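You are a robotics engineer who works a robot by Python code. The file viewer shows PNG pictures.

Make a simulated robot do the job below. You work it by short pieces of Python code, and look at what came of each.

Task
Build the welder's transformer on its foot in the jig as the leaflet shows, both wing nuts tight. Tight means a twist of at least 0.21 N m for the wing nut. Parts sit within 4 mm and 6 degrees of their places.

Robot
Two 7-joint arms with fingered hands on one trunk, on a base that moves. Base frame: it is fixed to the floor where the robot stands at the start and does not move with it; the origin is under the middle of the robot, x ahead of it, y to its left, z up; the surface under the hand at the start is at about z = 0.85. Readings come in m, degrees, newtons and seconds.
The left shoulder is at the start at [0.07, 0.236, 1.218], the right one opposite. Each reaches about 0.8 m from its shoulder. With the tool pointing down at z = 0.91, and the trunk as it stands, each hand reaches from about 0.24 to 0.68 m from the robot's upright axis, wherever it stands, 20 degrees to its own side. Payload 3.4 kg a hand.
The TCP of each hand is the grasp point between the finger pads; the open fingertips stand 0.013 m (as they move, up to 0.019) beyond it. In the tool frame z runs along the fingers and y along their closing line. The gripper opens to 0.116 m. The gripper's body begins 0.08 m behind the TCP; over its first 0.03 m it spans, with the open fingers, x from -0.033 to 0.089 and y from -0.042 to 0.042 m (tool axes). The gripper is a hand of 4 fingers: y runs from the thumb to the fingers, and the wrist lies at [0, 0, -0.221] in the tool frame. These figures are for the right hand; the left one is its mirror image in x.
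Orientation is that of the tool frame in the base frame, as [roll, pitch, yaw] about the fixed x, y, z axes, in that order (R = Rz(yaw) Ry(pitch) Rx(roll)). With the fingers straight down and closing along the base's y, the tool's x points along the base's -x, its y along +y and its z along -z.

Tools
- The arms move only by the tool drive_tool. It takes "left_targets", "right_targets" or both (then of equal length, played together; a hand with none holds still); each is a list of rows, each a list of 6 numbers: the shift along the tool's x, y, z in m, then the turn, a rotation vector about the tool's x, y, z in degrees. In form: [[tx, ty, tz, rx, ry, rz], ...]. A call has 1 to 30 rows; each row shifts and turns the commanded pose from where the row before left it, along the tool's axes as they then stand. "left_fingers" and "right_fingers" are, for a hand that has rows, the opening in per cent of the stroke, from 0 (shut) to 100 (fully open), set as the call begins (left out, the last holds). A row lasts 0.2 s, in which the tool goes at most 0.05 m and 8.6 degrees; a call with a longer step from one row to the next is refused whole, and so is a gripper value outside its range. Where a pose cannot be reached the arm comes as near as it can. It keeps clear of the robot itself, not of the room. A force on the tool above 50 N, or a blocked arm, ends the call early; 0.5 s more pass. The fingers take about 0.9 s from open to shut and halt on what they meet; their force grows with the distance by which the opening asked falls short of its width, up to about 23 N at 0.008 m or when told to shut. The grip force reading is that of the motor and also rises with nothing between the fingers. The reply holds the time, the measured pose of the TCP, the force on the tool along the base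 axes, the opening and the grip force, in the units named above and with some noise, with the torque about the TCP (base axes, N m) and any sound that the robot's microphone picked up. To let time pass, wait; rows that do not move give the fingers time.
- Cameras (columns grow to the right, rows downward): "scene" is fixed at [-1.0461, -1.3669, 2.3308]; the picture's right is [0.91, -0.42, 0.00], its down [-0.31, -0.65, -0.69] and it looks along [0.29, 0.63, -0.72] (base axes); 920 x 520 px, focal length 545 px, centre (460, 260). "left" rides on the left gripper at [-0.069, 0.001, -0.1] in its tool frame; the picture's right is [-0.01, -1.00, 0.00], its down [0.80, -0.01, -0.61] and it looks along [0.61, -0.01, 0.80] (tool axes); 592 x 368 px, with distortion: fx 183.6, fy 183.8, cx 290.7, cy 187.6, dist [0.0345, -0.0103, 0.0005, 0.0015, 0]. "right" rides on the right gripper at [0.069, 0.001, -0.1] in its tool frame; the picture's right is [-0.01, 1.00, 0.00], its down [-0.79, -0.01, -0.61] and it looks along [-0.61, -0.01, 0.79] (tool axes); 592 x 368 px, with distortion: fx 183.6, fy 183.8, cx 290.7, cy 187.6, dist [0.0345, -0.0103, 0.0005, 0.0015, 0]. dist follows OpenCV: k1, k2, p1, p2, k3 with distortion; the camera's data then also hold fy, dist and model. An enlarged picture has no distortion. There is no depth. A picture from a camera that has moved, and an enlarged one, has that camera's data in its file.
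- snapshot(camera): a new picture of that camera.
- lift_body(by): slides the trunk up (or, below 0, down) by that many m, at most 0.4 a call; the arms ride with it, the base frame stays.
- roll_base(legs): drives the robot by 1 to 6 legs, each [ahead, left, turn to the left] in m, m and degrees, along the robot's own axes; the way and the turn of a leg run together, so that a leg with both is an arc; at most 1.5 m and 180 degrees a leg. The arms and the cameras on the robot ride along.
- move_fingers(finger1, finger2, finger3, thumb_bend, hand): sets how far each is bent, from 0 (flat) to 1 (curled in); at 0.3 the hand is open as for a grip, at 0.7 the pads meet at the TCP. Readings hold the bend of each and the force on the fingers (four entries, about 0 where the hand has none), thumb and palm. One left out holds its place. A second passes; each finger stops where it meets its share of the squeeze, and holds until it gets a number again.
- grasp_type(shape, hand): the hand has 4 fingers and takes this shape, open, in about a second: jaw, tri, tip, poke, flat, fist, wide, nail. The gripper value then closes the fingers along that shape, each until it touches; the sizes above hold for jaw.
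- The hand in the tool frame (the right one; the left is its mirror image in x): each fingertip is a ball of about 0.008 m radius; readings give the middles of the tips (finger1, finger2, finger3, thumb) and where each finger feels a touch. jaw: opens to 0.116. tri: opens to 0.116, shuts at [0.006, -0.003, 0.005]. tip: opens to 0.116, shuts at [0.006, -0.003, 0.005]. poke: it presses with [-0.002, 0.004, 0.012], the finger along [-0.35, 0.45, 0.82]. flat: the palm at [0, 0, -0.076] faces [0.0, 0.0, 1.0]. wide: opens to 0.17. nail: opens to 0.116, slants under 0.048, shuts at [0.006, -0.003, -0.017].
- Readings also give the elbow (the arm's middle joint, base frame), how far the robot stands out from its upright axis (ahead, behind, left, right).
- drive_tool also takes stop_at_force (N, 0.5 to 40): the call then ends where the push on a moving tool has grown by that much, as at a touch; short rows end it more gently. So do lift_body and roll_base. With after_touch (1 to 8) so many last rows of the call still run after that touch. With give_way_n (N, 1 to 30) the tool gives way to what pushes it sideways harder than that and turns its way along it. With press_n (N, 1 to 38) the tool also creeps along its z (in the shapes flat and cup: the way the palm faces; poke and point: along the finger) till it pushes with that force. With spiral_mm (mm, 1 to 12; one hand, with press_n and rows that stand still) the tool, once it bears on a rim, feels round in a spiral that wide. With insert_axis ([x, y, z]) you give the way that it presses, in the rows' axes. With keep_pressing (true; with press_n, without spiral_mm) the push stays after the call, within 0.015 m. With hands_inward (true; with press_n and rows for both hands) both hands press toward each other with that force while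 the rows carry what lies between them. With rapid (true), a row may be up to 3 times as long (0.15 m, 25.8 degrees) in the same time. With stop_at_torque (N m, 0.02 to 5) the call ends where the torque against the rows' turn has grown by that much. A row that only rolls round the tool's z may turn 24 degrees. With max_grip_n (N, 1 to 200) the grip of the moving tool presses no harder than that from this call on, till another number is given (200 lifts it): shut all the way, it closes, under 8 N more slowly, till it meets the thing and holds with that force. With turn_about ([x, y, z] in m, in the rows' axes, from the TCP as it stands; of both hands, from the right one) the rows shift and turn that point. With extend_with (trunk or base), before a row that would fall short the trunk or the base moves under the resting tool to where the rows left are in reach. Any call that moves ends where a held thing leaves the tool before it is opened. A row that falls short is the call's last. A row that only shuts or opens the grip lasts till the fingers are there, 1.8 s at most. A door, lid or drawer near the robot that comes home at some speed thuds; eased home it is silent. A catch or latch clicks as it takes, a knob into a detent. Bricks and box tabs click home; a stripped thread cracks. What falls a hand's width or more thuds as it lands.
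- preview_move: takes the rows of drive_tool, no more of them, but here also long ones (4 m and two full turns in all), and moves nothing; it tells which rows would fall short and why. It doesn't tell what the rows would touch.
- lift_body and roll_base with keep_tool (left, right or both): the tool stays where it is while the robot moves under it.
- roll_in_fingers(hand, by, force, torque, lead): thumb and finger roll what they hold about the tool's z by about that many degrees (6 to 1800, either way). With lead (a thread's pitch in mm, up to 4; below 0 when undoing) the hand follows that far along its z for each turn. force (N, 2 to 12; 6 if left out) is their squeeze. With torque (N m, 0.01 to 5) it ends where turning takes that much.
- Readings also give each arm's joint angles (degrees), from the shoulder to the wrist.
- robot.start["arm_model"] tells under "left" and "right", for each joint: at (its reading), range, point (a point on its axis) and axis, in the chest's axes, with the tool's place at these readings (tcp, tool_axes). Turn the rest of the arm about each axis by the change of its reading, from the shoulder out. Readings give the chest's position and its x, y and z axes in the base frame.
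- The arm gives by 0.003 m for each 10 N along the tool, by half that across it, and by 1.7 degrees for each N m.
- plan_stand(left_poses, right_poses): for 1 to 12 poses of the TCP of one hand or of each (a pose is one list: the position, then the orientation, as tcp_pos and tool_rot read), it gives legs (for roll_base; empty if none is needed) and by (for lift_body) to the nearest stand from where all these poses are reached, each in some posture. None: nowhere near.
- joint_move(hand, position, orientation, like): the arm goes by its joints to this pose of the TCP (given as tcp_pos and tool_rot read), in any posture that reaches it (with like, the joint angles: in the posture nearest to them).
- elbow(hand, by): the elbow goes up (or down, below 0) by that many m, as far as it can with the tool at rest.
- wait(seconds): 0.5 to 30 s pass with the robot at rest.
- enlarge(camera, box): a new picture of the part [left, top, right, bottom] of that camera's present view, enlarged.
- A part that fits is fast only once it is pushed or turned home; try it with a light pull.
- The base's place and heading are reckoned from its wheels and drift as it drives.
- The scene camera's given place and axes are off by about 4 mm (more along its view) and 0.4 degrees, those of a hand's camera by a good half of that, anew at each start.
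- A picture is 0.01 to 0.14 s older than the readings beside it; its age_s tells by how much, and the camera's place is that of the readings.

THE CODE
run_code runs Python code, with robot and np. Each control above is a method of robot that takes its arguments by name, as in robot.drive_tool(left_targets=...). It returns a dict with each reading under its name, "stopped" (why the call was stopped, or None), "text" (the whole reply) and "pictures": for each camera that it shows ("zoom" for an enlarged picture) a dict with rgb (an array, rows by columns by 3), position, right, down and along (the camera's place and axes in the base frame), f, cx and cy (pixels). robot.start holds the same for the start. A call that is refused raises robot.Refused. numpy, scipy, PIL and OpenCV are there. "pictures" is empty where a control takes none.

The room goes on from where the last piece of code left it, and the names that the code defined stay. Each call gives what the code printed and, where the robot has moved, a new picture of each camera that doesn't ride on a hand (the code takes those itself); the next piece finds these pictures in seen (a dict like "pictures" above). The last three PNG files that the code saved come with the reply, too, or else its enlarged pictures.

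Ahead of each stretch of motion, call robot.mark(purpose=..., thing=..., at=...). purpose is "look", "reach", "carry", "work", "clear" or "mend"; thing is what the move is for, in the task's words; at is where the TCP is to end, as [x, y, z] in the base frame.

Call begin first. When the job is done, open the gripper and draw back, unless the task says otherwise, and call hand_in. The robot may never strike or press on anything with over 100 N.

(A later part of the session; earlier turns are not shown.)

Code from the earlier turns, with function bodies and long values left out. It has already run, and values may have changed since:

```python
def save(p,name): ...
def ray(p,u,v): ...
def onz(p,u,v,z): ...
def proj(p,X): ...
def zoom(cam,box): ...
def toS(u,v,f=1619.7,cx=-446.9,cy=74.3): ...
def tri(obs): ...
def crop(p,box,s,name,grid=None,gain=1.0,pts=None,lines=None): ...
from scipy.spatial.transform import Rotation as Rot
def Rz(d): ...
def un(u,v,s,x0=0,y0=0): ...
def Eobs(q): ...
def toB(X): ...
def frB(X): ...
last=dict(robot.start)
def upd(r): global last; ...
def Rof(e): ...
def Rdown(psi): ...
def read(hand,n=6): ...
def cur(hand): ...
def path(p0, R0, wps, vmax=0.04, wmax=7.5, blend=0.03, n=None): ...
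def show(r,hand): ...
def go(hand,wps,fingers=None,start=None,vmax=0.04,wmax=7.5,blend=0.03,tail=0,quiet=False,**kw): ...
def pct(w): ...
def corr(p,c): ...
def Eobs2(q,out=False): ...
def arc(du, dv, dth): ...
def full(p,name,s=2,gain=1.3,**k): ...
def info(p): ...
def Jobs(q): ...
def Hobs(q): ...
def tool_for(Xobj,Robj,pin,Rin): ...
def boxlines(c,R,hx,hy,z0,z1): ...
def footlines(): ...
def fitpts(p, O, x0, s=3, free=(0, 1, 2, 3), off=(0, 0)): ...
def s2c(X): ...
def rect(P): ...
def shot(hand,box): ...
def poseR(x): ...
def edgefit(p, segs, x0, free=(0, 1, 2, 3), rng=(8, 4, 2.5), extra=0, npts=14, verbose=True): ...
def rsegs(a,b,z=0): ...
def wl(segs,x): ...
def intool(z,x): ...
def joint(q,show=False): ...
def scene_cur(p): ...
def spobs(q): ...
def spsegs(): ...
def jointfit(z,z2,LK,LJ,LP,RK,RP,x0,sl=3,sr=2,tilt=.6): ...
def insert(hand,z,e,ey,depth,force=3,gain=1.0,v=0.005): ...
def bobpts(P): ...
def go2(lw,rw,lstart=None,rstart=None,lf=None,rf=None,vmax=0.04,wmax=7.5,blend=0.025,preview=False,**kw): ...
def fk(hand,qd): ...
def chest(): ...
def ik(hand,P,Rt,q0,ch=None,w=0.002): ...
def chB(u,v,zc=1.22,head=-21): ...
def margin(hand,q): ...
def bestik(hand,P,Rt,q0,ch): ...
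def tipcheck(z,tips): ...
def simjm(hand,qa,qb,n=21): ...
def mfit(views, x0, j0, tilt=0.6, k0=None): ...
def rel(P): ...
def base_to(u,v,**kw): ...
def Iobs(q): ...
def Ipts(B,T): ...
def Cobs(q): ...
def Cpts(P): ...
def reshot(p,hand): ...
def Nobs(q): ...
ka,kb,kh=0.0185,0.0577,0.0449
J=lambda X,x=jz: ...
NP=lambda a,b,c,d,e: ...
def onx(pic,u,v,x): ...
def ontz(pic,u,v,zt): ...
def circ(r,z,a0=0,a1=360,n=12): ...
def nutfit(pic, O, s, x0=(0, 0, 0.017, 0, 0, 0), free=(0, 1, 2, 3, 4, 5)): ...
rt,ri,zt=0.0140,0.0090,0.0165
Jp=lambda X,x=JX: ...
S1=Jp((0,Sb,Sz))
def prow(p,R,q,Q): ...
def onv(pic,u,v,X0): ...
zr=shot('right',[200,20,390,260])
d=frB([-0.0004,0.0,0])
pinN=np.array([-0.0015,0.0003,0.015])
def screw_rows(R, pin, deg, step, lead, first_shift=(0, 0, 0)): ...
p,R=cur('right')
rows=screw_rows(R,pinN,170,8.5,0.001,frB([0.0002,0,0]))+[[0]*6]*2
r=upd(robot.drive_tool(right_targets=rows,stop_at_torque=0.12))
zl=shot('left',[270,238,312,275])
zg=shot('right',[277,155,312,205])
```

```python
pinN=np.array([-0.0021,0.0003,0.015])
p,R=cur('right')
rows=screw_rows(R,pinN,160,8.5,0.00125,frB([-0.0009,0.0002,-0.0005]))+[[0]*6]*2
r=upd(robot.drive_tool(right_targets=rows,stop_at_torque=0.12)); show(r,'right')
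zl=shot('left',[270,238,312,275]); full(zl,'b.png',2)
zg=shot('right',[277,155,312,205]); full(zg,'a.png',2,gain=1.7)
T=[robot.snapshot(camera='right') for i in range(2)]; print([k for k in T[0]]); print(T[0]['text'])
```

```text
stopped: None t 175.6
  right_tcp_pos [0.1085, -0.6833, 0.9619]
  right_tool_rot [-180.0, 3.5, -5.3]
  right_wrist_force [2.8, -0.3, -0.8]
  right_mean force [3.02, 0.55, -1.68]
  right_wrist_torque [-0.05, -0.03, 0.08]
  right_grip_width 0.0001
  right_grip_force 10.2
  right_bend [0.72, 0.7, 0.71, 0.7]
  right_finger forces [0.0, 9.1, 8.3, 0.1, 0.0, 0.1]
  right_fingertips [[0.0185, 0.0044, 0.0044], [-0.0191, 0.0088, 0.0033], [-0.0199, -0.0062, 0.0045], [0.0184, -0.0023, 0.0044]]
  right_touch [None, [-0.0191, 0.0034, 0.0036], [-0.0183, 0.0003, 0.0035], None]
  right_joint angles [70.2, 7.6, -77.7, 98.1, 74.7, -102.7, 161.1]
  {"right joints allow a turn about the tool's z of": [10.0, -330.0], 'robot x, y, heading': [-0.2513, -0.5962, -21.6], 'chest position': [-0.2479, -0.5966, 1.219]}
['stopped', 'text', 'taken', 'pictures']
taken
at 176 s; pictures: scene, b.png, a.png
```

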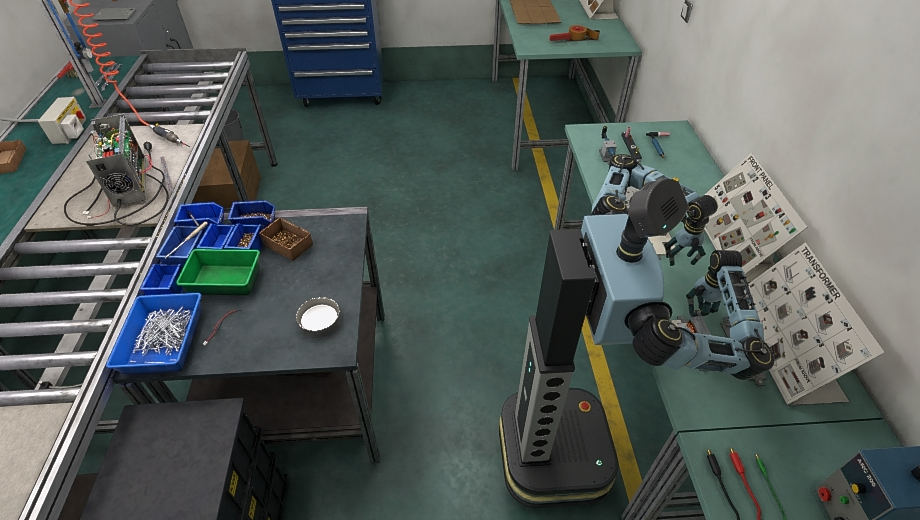

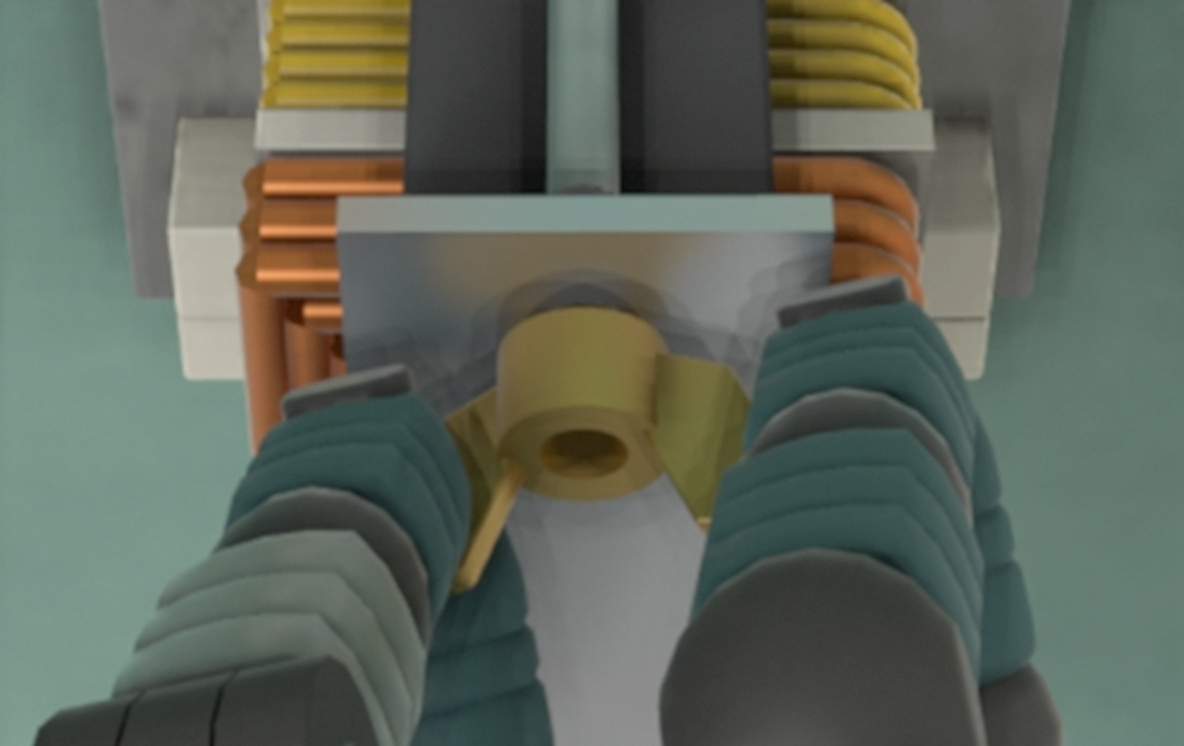

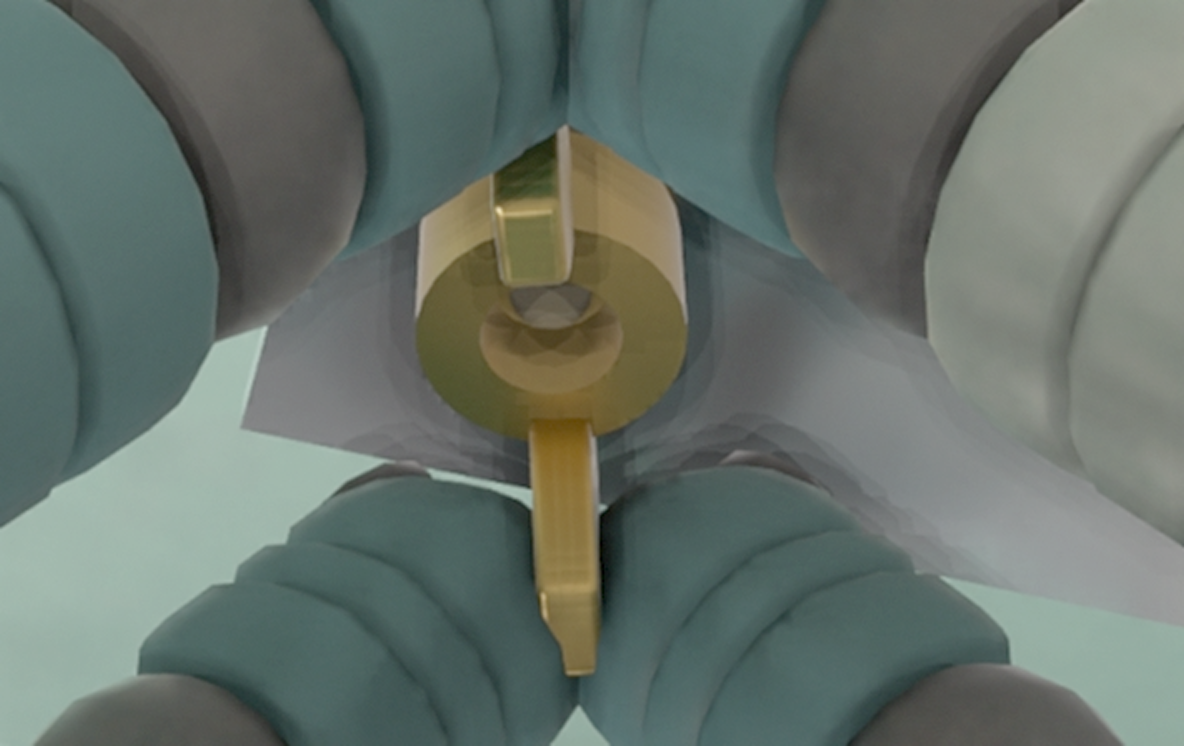

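```python
def lgap(zl,edge_y,bot_y,top_xy,sb=Sb):
    # bar's near top edge, hub's lower near rim, hub top centre (2x px) -> heights over the bar
    x=top_xy[0]
    E=onv(zl,*un(x,edge_y,2),Jp((0,kb,0)))
    Bq=onv(zl,*un(x,bot_y,2),Jp((0,sb+0.0063,0)))
    Tq=onv(zl,*un(*top_xy,2),Jp((0,sb,0)))
    print('bar top z %.4f  gap %.2f mm  hub top %.2f mm'%(E[2],(Bq[2]-E[2])*1e3,(Tq[2]-E[2])*1e3))
lgap(zl,232,307,(584,452))
z3=zoom('scene',[680,298,715,325]); full(z3,'c.png',1)
```

```text
bar top z 0.9449  gap 2.02 mm  hub top 10.05 mm
at 176 s; pictures: c.png
```

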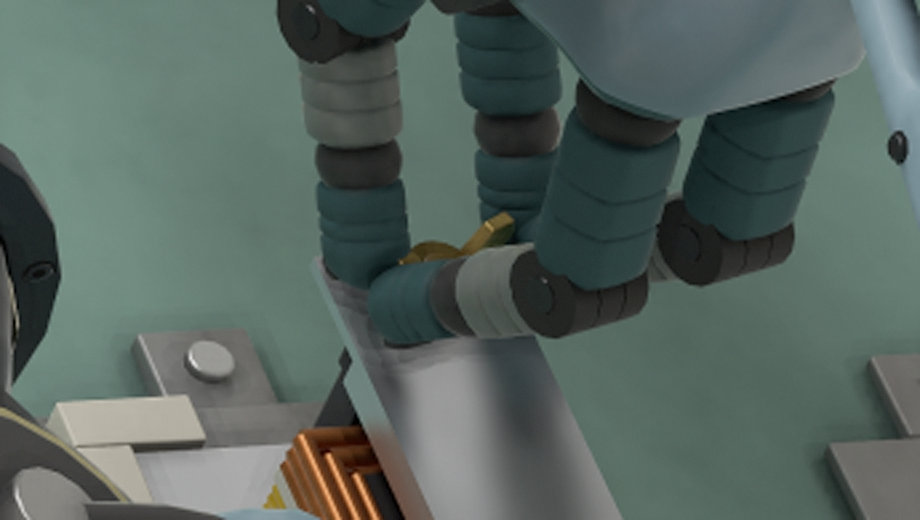

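```python
p,R=cur('right')
psi=last['right_tool_rot'][2]
q=p+R@np.array([-0.0014,0,0.0085])+[0,0,0.009]
def roll_rows(deg,step=23.5,dz=0.0,ease=True):
    n=int(np.ceil(abs(deg)/step))
    w=np.ones(n)
    if ease and n>=4:
        n+=1;w=np.ones(n);w[0]=.6;w[-1]=.4
    w=w/w.sum()
    return [[0.,0.,float(dz*k),0.,0.,float(deg*k)] for k in w]
rows=[[0]*6,prow(p,R,q,Rdown(psi))]+roll_rows(-185)
r=upd(robot.drive_tool(right_targets=rows,right_fingers=float(pct(0.022)))); show(r,'right')
zl=shot('left',[270,238,312,275]); full(zl,'b.png',2)
zg=shot('right',[245,135,345,225]); full(zg,'a.png',3,gain=1.5)
```

```text
stopped: None t 179.1
  right_tcp_pos [0.1056, -0.6841, 0.9644]
  right_tool_rot [179.8, 0.1, -180.0]
  right_wrist_force [1.2, 0.5, -0.6]
  right_wrist_torque [0.01, 0.02, 0.0]
  right_grip_width 0.0231
  right_grip_force 0.0
  right_bend [0.62, 0.62, 0.62, 0.62]
  right_finger forces [0.0, 0.0, 0.0, 0.0, 0.0, 0.0]
  right_fingertips [[0.0199, 0.0195, 0.0045], [-0.019, 0.0192, 0.0047], [-0.0194, -0.0185, 0.0044], [0.0192, -0.0183, 0.004]]
  right_joint angles [80.1, 10.2, -87.6, 102.0, 80.4, -92.4, -19.9]
  {"right joints allow a turn about the tool's z of": [200.0, -150.0], 'robot x, y, heading': [-0.2513, -0.5961, -21.6], 'chest position': [-0.2488, -0.5967, 1.2218]}
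at 179 s; pictures: scene, b.png, a.png
```

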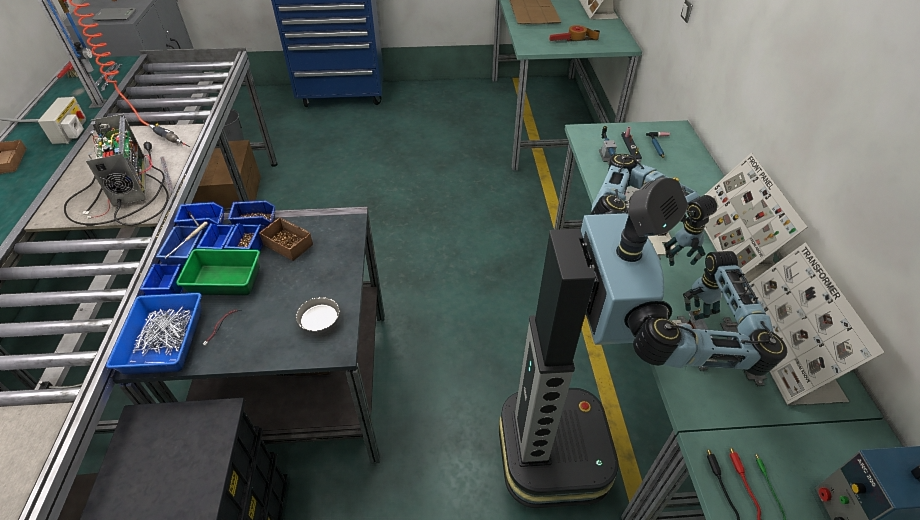

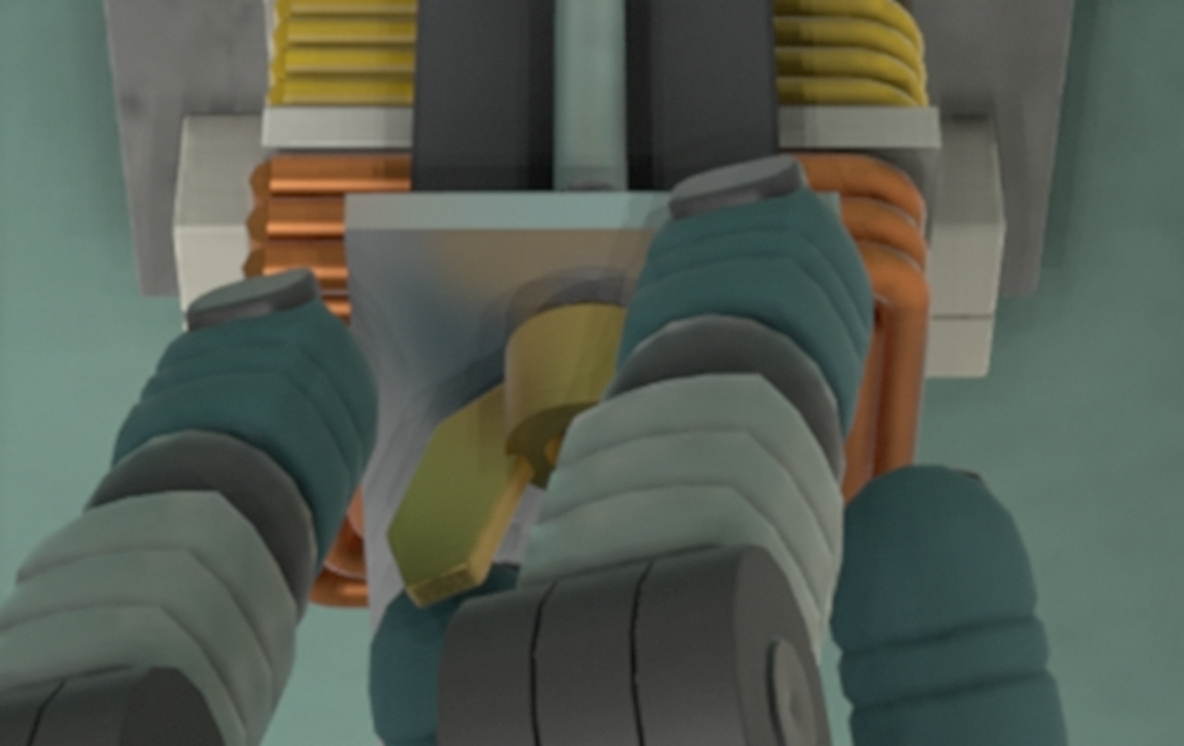

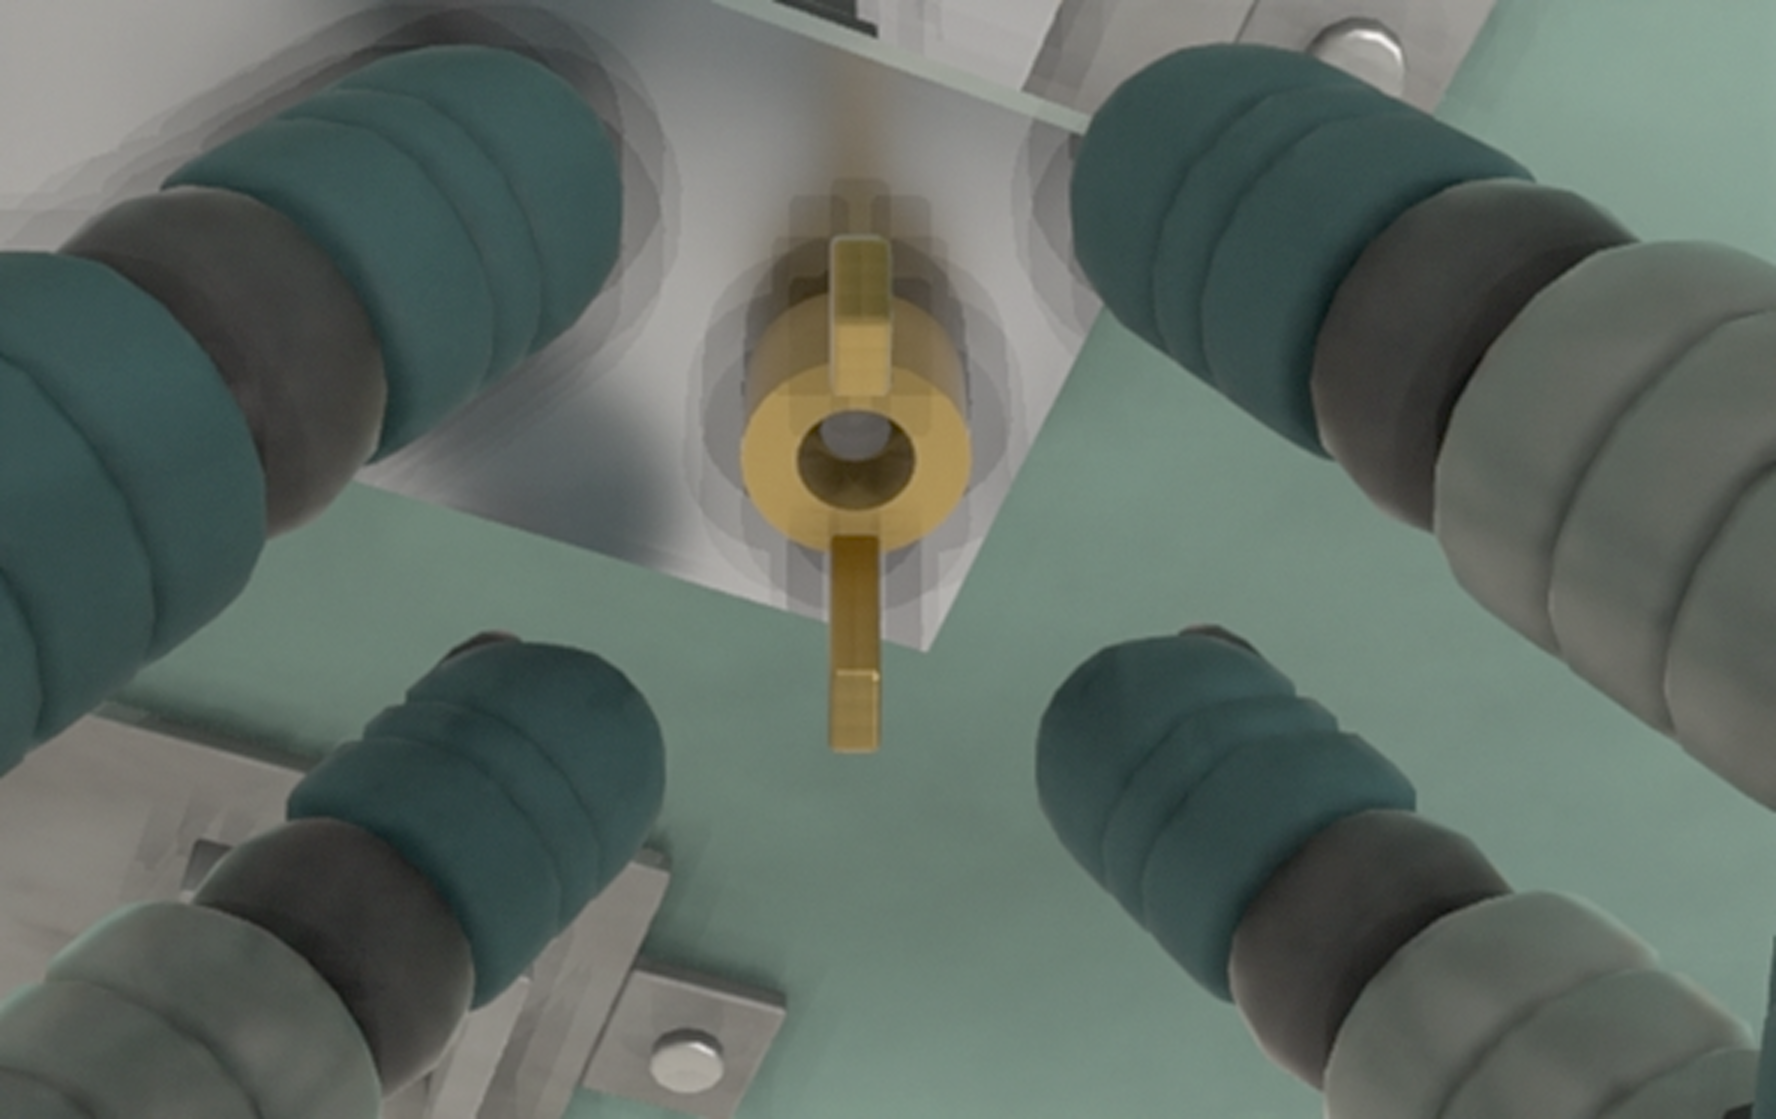

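```python
x=nutfit(zg,[((0,0,.008),857,460),((0,.0063,.008),741,458),((0,-.0063,.008),972,458),((.0158,0,.0125),861,238),((rt,0,zt),861,320),((ri,0,zt),861,396),((-ri,0,zt),855,673),((-rt,0,zt),854,751),((-.0063,0,.008),856,555),((-.0030,0,.008),857,510)],3,free=(0,1,2,5))
for u,v in [(480,190),(1213,190),(547,760),(1153,757)]:
    print('ball',ontz(zg,*un(u,v,3),0.005))
print(zg['tool'][0])
```

```text
nut bottom in tool mm [ 2.13  0.53 15.69] rot [0.   0.   0.74] rms 1.06
ball [ 0.02   -0.0185  0.005 ]
ball [0.0198 0.0185 0.005 ]
ball [-0.0174 -0.0182  0.005 ]
ball [-0.0174  0.0183  0.005 ]
[ 0.105  -0.6844  0.9638]
at 179 s; pictures: none, as the robot has not moved
```

```python
rows=[[0.0009,0.0005,0,0,0,0.7],[0]*6]+roll_rows(182)+[[0]*6]*2
r=upd(robot.drive_tool(right_targets=rows,right_fingers=0.3,stop_at_torque=0.12)); show(r,'right')
zl=shot('left',[270,238,312,275]); full(zl,'b.png',2)
zg=shot('right',[245,135,345,225]); full(zg,'a.png',3,gain=1.5)
```

```text
stopped: None t 181.9
  right_tcp_pos [0.1055, -0.6853, 0.9624]
  right_tool_rot [180.0, -0.4, -3.2]
  right_wrist_force [-0.2, -2.4, 0.3]
  right_mean force [0.09, -2.7, 0.07]
  right_wrist_torque [0.0, -0.05, 0.05]
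  right_grip_width 0.0001
  right_grip_force 10.4
  right_bend [0.73, 0.7, 0.73, 0.72]
  right_finger forces [0.0, 12.3, 6.0, 0.0, 12.7, 0.0]
  right_fingertips [[0.019, 0.0011, 0.0016], [-0.0193, 0.0077, 0.0048], [-0.0193, -0.0034, 0.003], [0.0196, -0.0073, 0.0039]]
  right_touch [None, [-0.0153, 0.0055, 0.0027], [-0.016, 0.0022, 0.0023], [0.0165, -0.0048, 0.0029]]
  right_joint angles [70.2, 9.1, -79.0, 102.3, 71.7, -101.2, 161.3]
  {"right joints allow a turn about the tool's z of": [10.0, -330.0], 'robot x, y, heading': [-0.2513, -0.5962, -21.6], 'chest position': [-0.2485, -0.5968, 1.2197]}
at 182 s; pictures: scene, b.png, a.png
```

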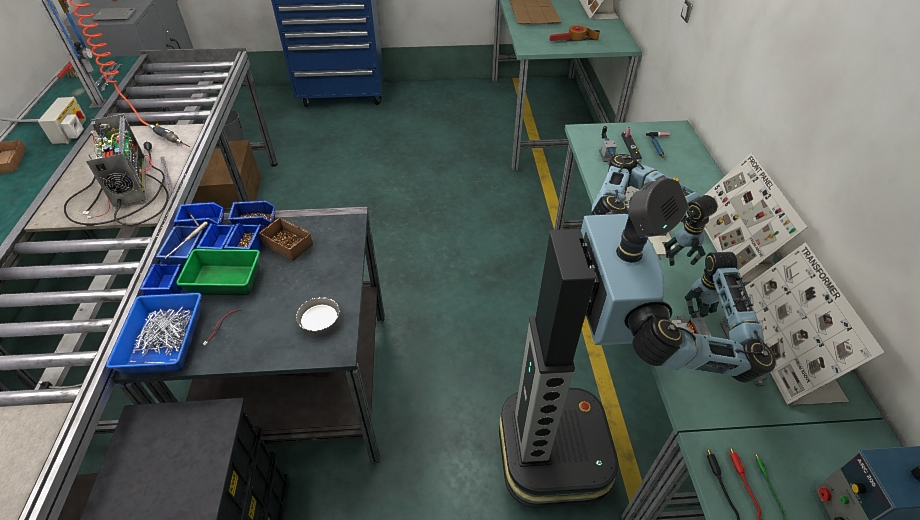

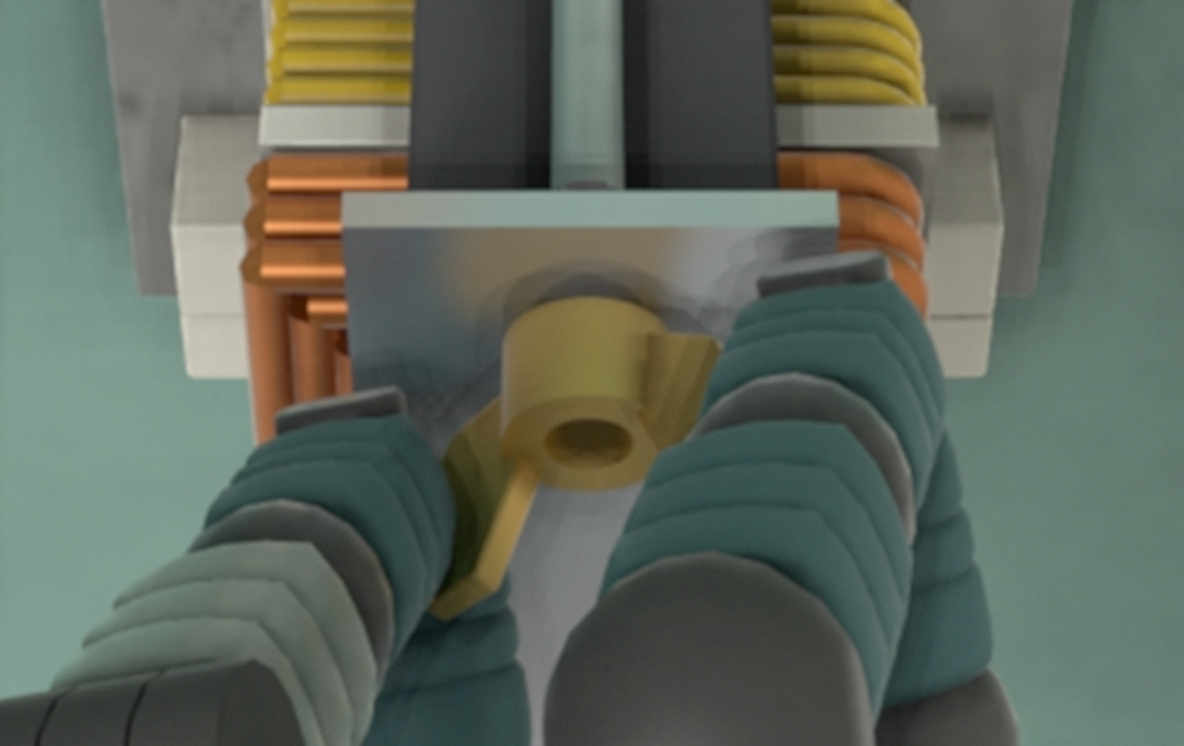

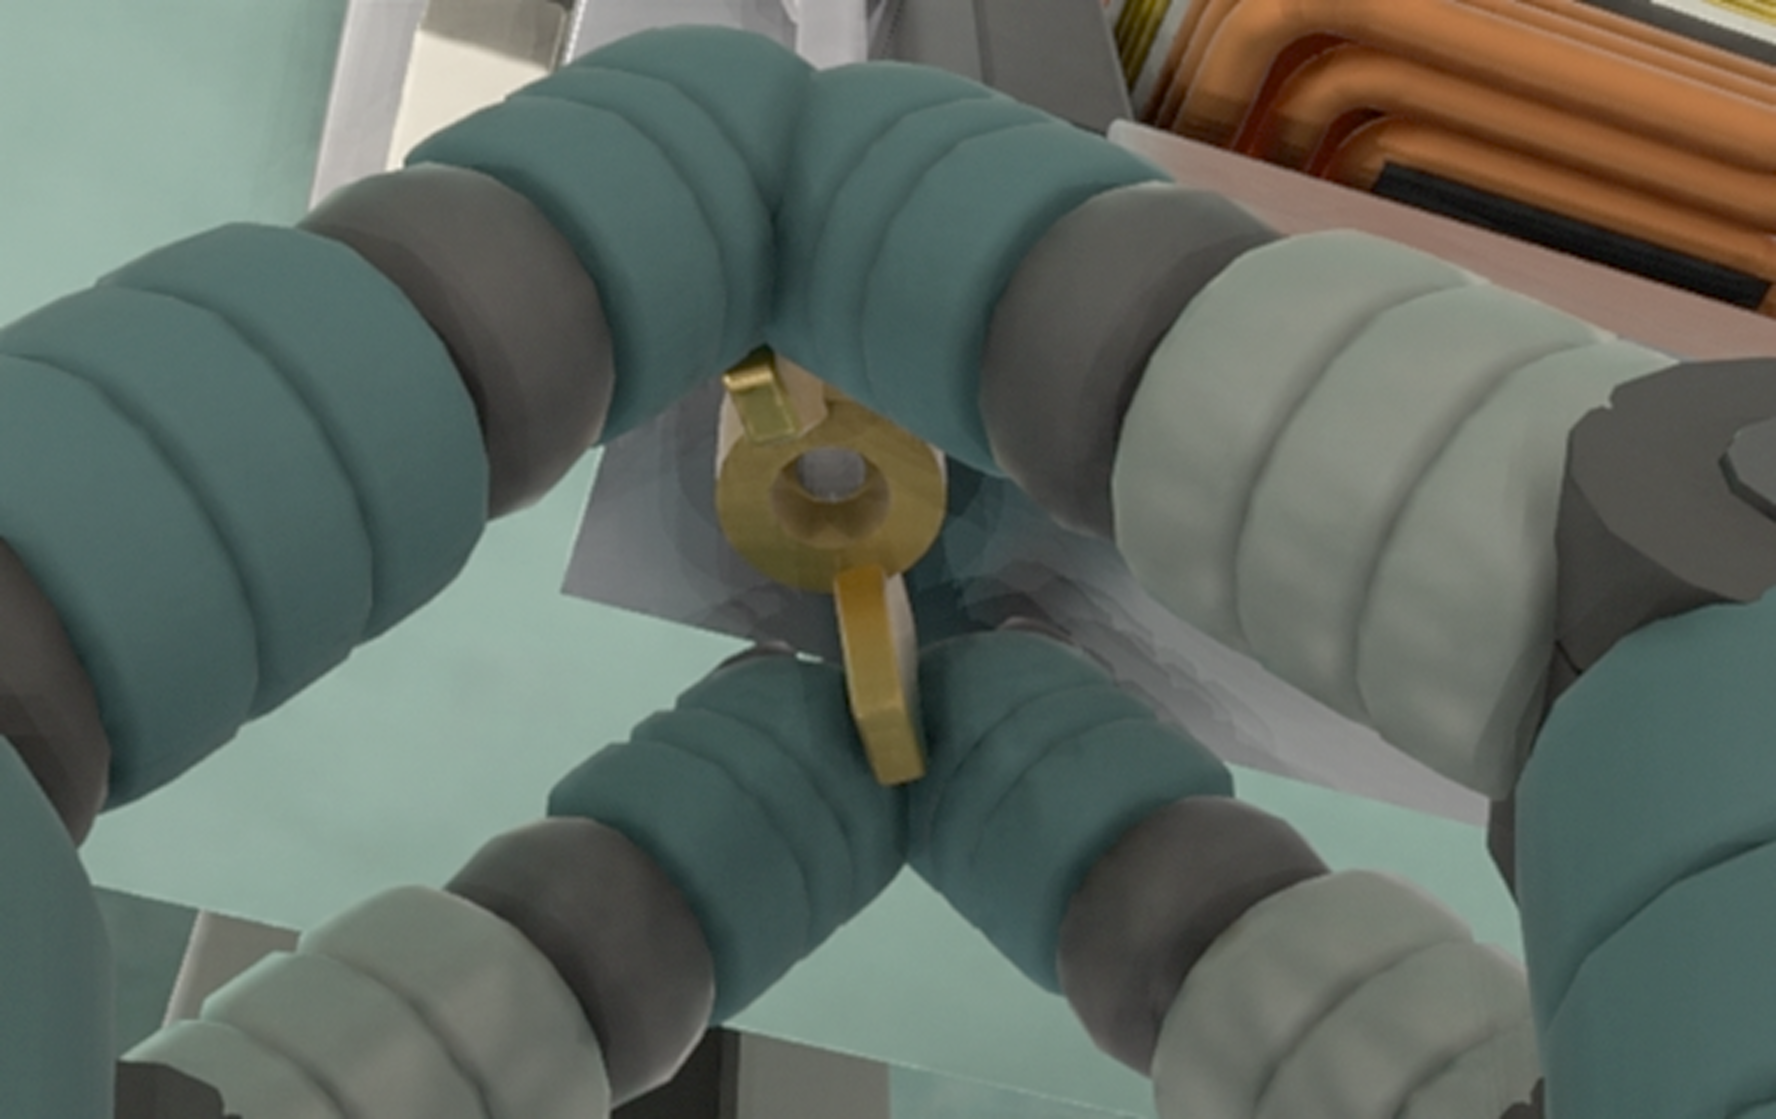

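```python
def arc_rows(deg,pin0,pin1=None,step=23.5,dz=0.0,ease=True,shift=(0,0)):
    # roll about tool z through a fixed point; that point goes from pin0 to pin1 in the tool frame on the way
    pin0=np.array([pin0[0],pin0[1],0.]);pin1=pin0 if pin1 is None else np.array([pin1[0],pin1[1],0.])
    n=int(np.ceil(abs(deg)/step));w=np.ones(n)
    if ease and n>=4: n+=1;w=np.ones(n);w[0]=.6;w[-1]=.4
    w=w/w.sum();s=np.r_[0,np.cumsum(w)];rows=[]
    for i in range(n):
        a=pin0+(pin1-pin0)*s[i];b=pin0+(pin1-pin0)*s[i+1];t=a-Rz(deg*w[i])@b
        rows.append([float(t[0]),float(t[1]),float(dz*w[i]),0.,0.,float(deg*w[i])])
    return rows
rows=[[0]*6,[0]*6]+arc_rows(-334,(-0.0005,-0.0005),(0.019,0))
try:
    r=upd(robot.drive_tool(right_targets=rows,right_fingers=float(pct(0.038)))); show(r,'right')
    zl=shot('left',[270,238,312,275]); full(zl,'b.png',2)
    zg=shot('right',[225,105,365,225]); full(zg,'a.png',3,gain=1.5)
except robot.Refused as e: print('refused',e)
```

```text
refused row 7 steps farther than a row can; nothing moved
at 182 s; pictures: scene
```

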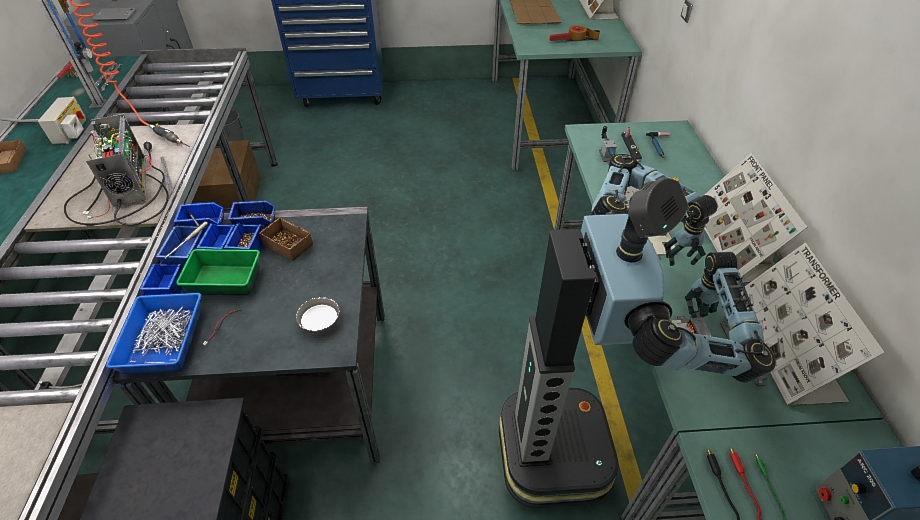

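```python
rows=[[0]*6]+[[-0.0005,-0.0005,0,0,0,0]]+roll_rows(-318,ease=False)+arc_rows(-16,(0,0),(0.019,0),step=8.2,ease=False)
r=upd(robot.drive_tool(right_targets=rows,right_fingers=float(pct(0.036)))); show(r,'right')
zl=shot('left',[270,238,312,275]); full(zl,'b.png',2)
zg=shot('right',[225,105,365,225]); full(zg,'a.png',3,gain=1.5)
```

```text
stopped: None t 186.7
  right_tcp_pos [0.0875, -0.6741, 0.963]
  right_tool_rot [-179.9, -0.2, -28.8]
  right_wrist_force [0.5, 0.9, 0.1]
  right_wrist_torque [-0.01, 0.07, -0.02]
  right_grip_width 0.0365
  right_grip_force 0.1
  right_bend [0.58, 0.57, 0.57, 0.57]
  right_finger forces [0.0, 0.0, 0.1, 0.0, 0.0, 0.0]
  right_fingertips [[0.0187, 0.0256, 0.0044], [-0.0185, 0.0266, 0.0048], [-0.0188, -0.0256, 0.005], [0.0196, -0.0258, 0.0058]]
  right_joint angles [86.6, 9.6, -92.6, 105.4, 85.5, -87.8, -166.5]
  {"right joints allow a turn about the tool's z of": [340.0, 0.0], 'robot x, y, heading': [-0.2513, -0.5961, -21.6], 'chest position': [-0.249, -0.5966, 1.2165]}
at 187 s; pictures: scene, b.png, a.png
```

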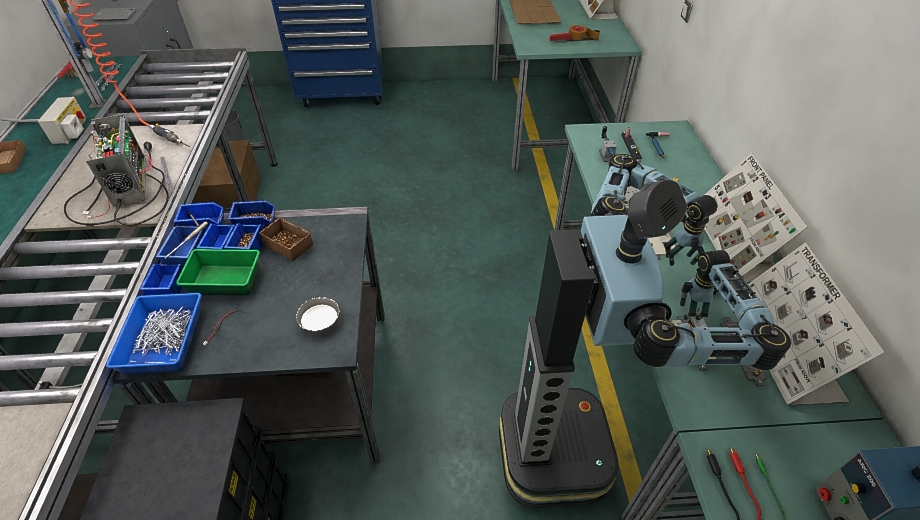

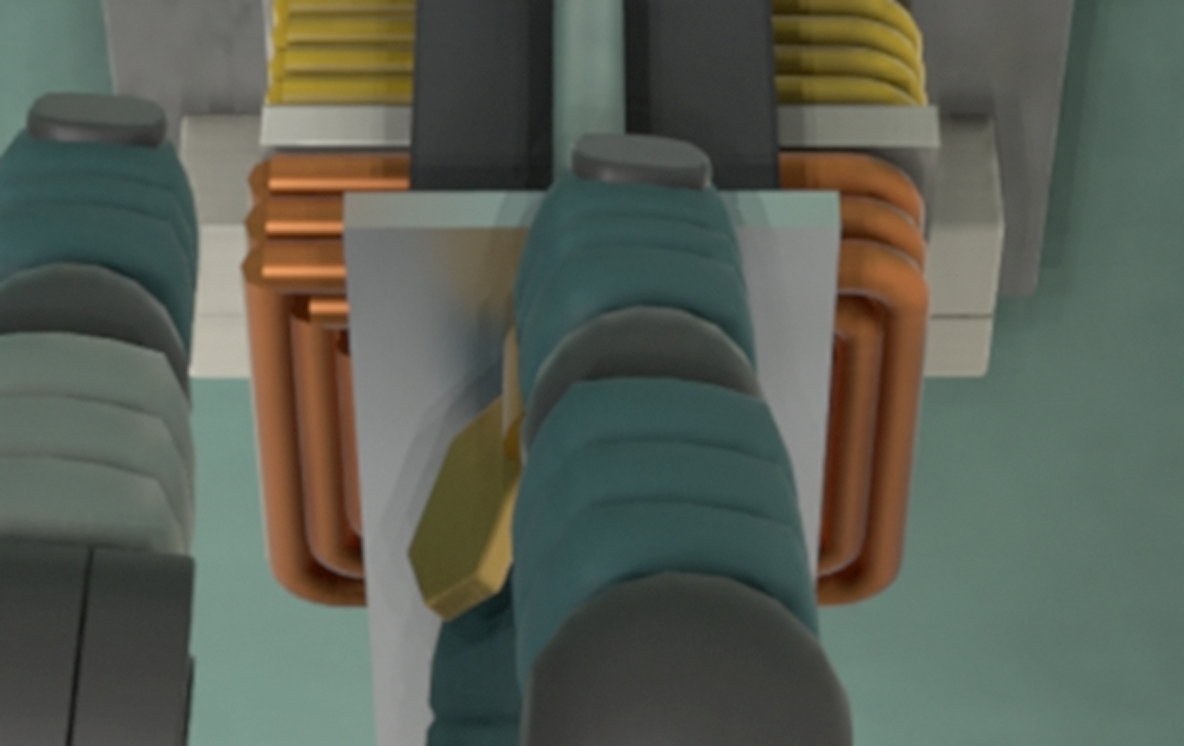

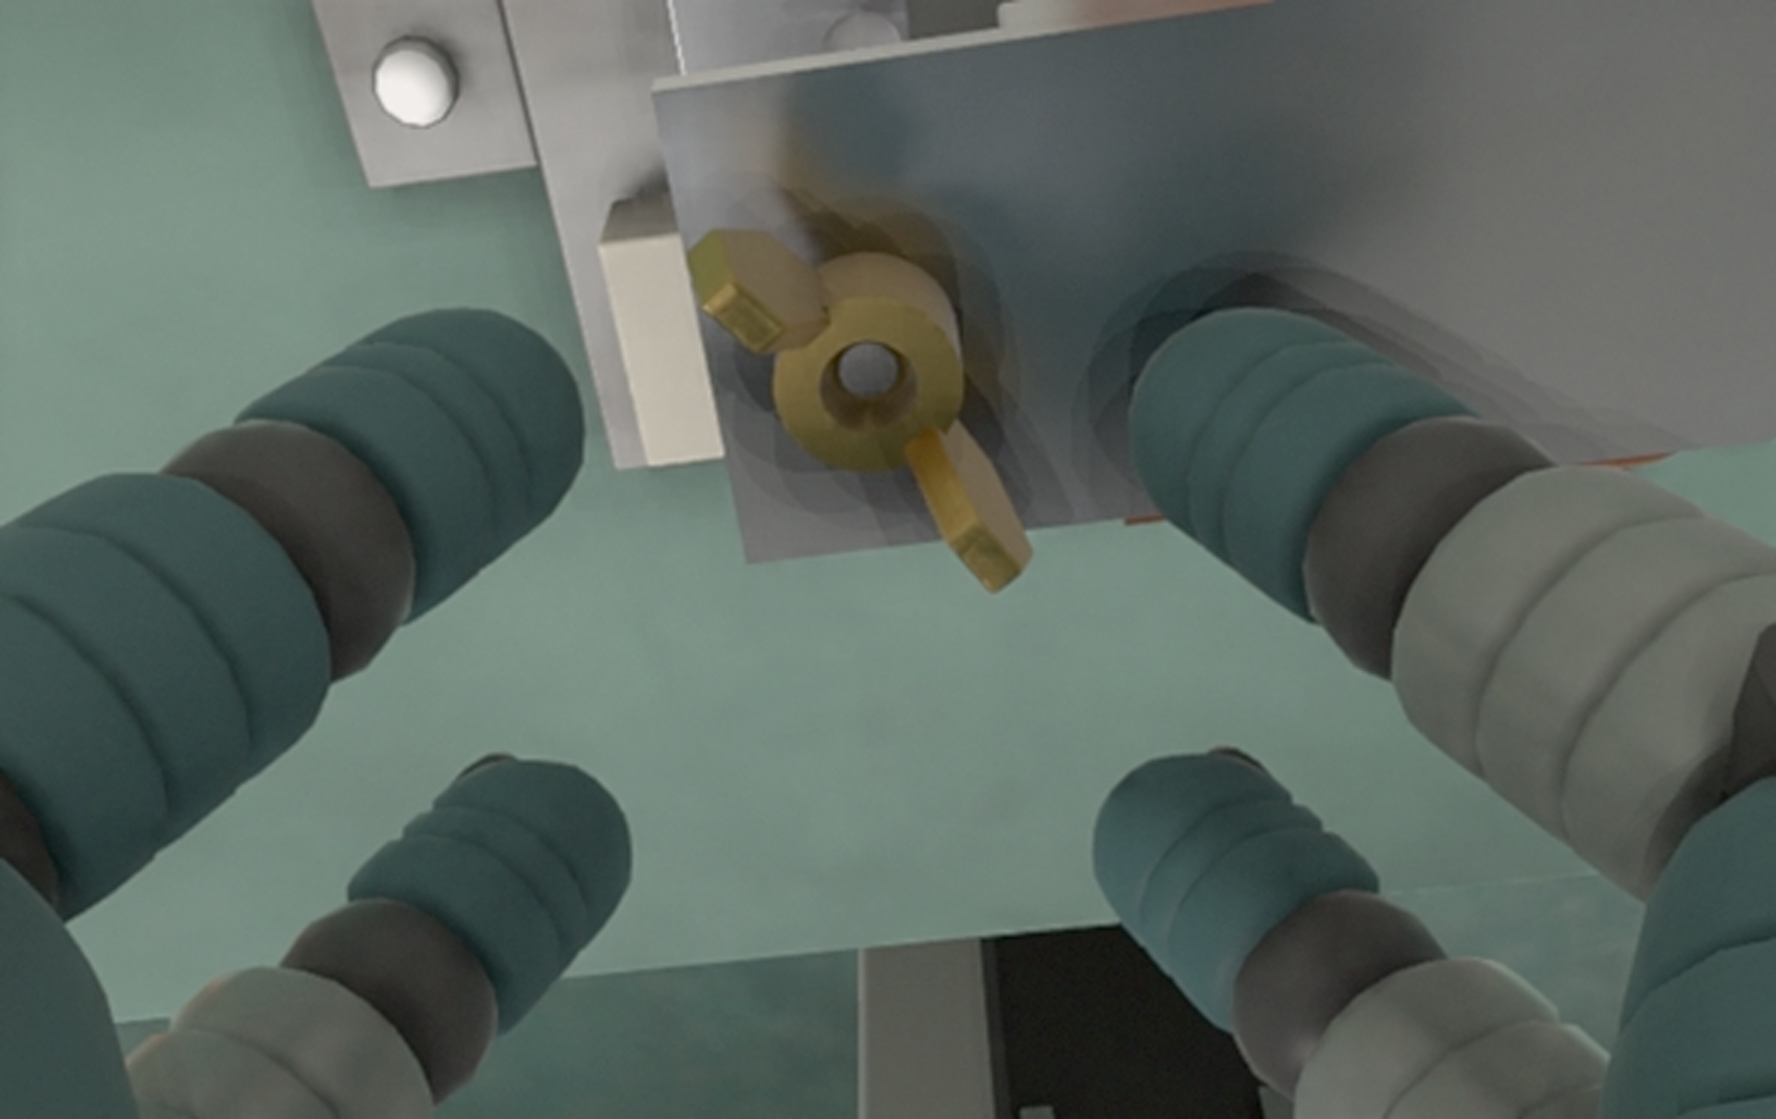

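```python
x=nutfit(zg,[((0,0,.008),868,384),((rt,0,zt),716,297),((ri,0,zt),771,340),((-ri,0,zt),966,537),((-rt,0,zt),1003,582)],3,x0=(0.019,0,0.016,0,0,-43),free=(0,1,2,5))
for zt_ in (0.0165,0.0175,0.0185):
    print(zt_,np.linalg.norm(ontz(zg,*un(654,94,3),zt_)-ontz(zg,*un(748,563,3),zt_)))
for zt_ in (0.007,0.008,0.009): print('hub',ontz(zg,*un(868,384,3),zt_),np.linalg.norm(ontz(zg,*un(773,384,3),zt_)-ontz(zg,*un(963,384,3),zt_)))
for u,v in [(463,428),(1250,428)]: print('ball',ontz(zg,*un(u,v,3),0.005))
print(zg['tool'][0])
```

```text
nut bottom in tool mm [20.55  0.76 16.7 ] rot [  0.     0.   -42.28] rms 1.41
0.0165 0.035986465991386114
0.0175 0.03629248717295453
0.0185 0.03659850835452294
hub [0.0216 0.0007 0.007 ] 0.012792304380071846
hub [0.0211 0.0007 0.008 ] 0.012910647884046531
hub [0.0207 0.0007 0.009 ] 0.013028991388021214
ball [ 0.0195 -0.0265  0.005 ]
ball [0.0192 0.0264 0.005 ]
[ 0.0868 -0.6738  0.9626]
at 187 s; pictures: none, as the robot has not moved
```

```python
PIN=(0.019,0.0)
def brief(r,h='right'):
    print('stop:',r.get('stopped'),'t',r.get('t'),'psi',r[h+'_tool_rot'][2],'j7',r[h+'_joint angles'][6],'pos',r[h+'_tcp_pos'],'F',r.get(h+'_mean force',r[h+'_wrist_force']),'T',r[h+'_wrist_torque'],'fingers',r[h+'_finger forces'],'tips',r[h+'_fingertips'][0],r[h+'_fingertips'][3], [v for k,v in r.items() if 'sound' in k or 'heard' in k])
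rows=[[0.0012,0.0007,0.0010,0,0,0],[0,0,0.0015,0,0,0]]+arc_rows(200,PIN,step=8.5,ease=False)+[[0]*6]*2
r=upd(robot.drive_tool(right_targets=rows,right_fingers=float(pct(0.010)),stop_at_torque=0.12)); brief(r)
zg=shot('right',[225,105,365,225]); full(zg,'a.png',2,gain=1.5)
if not r.get('stopped') and np.linalg.norm(r['right_mean force'])<4:
    r=upd(robot.drive_tool(right_targets=arc_rows(135,PIN,step=8.5,ease=False)+[[0]*6]*2,stop_at_torque=0.12)); brief(r)
    zg=shot('right',[225,105,365,225]); full(zg,'b.png',2,gain=1.5)
zl=shot('left',[270,238,312,275]); full(zl,'c.png',2)
```

```text
stop: None t 192.6 psi 131.1 j7 25.6 pos [0.1174, -0.6985, 0.9604] F [-1.67, 1.11, 0.8] T [0.02, 0.02, 0.09] fingers [2.3, 0.1, 0.0, 0.0, 2.0, 0.0] tips [0.019, 0.0138, 0.0049] [0.0185, -0.0133, 0.0051] []
stop: None t 197.7 psi -4.1 j7 165.3 pos [0.0859, -0.6827, 0.9601] F [-0.38, 1.07, -0.04] T [0.01, 0.03, 0.02] fingers [1.1, 0.0, 0.1, 0.0, 2.2, 0.0] tips [0.0193, 0.0124, 0.0043] [0.018, -0.0124, 0.0049] []
at 198 s; pictures: scene, a.png, b.png, c.png
```

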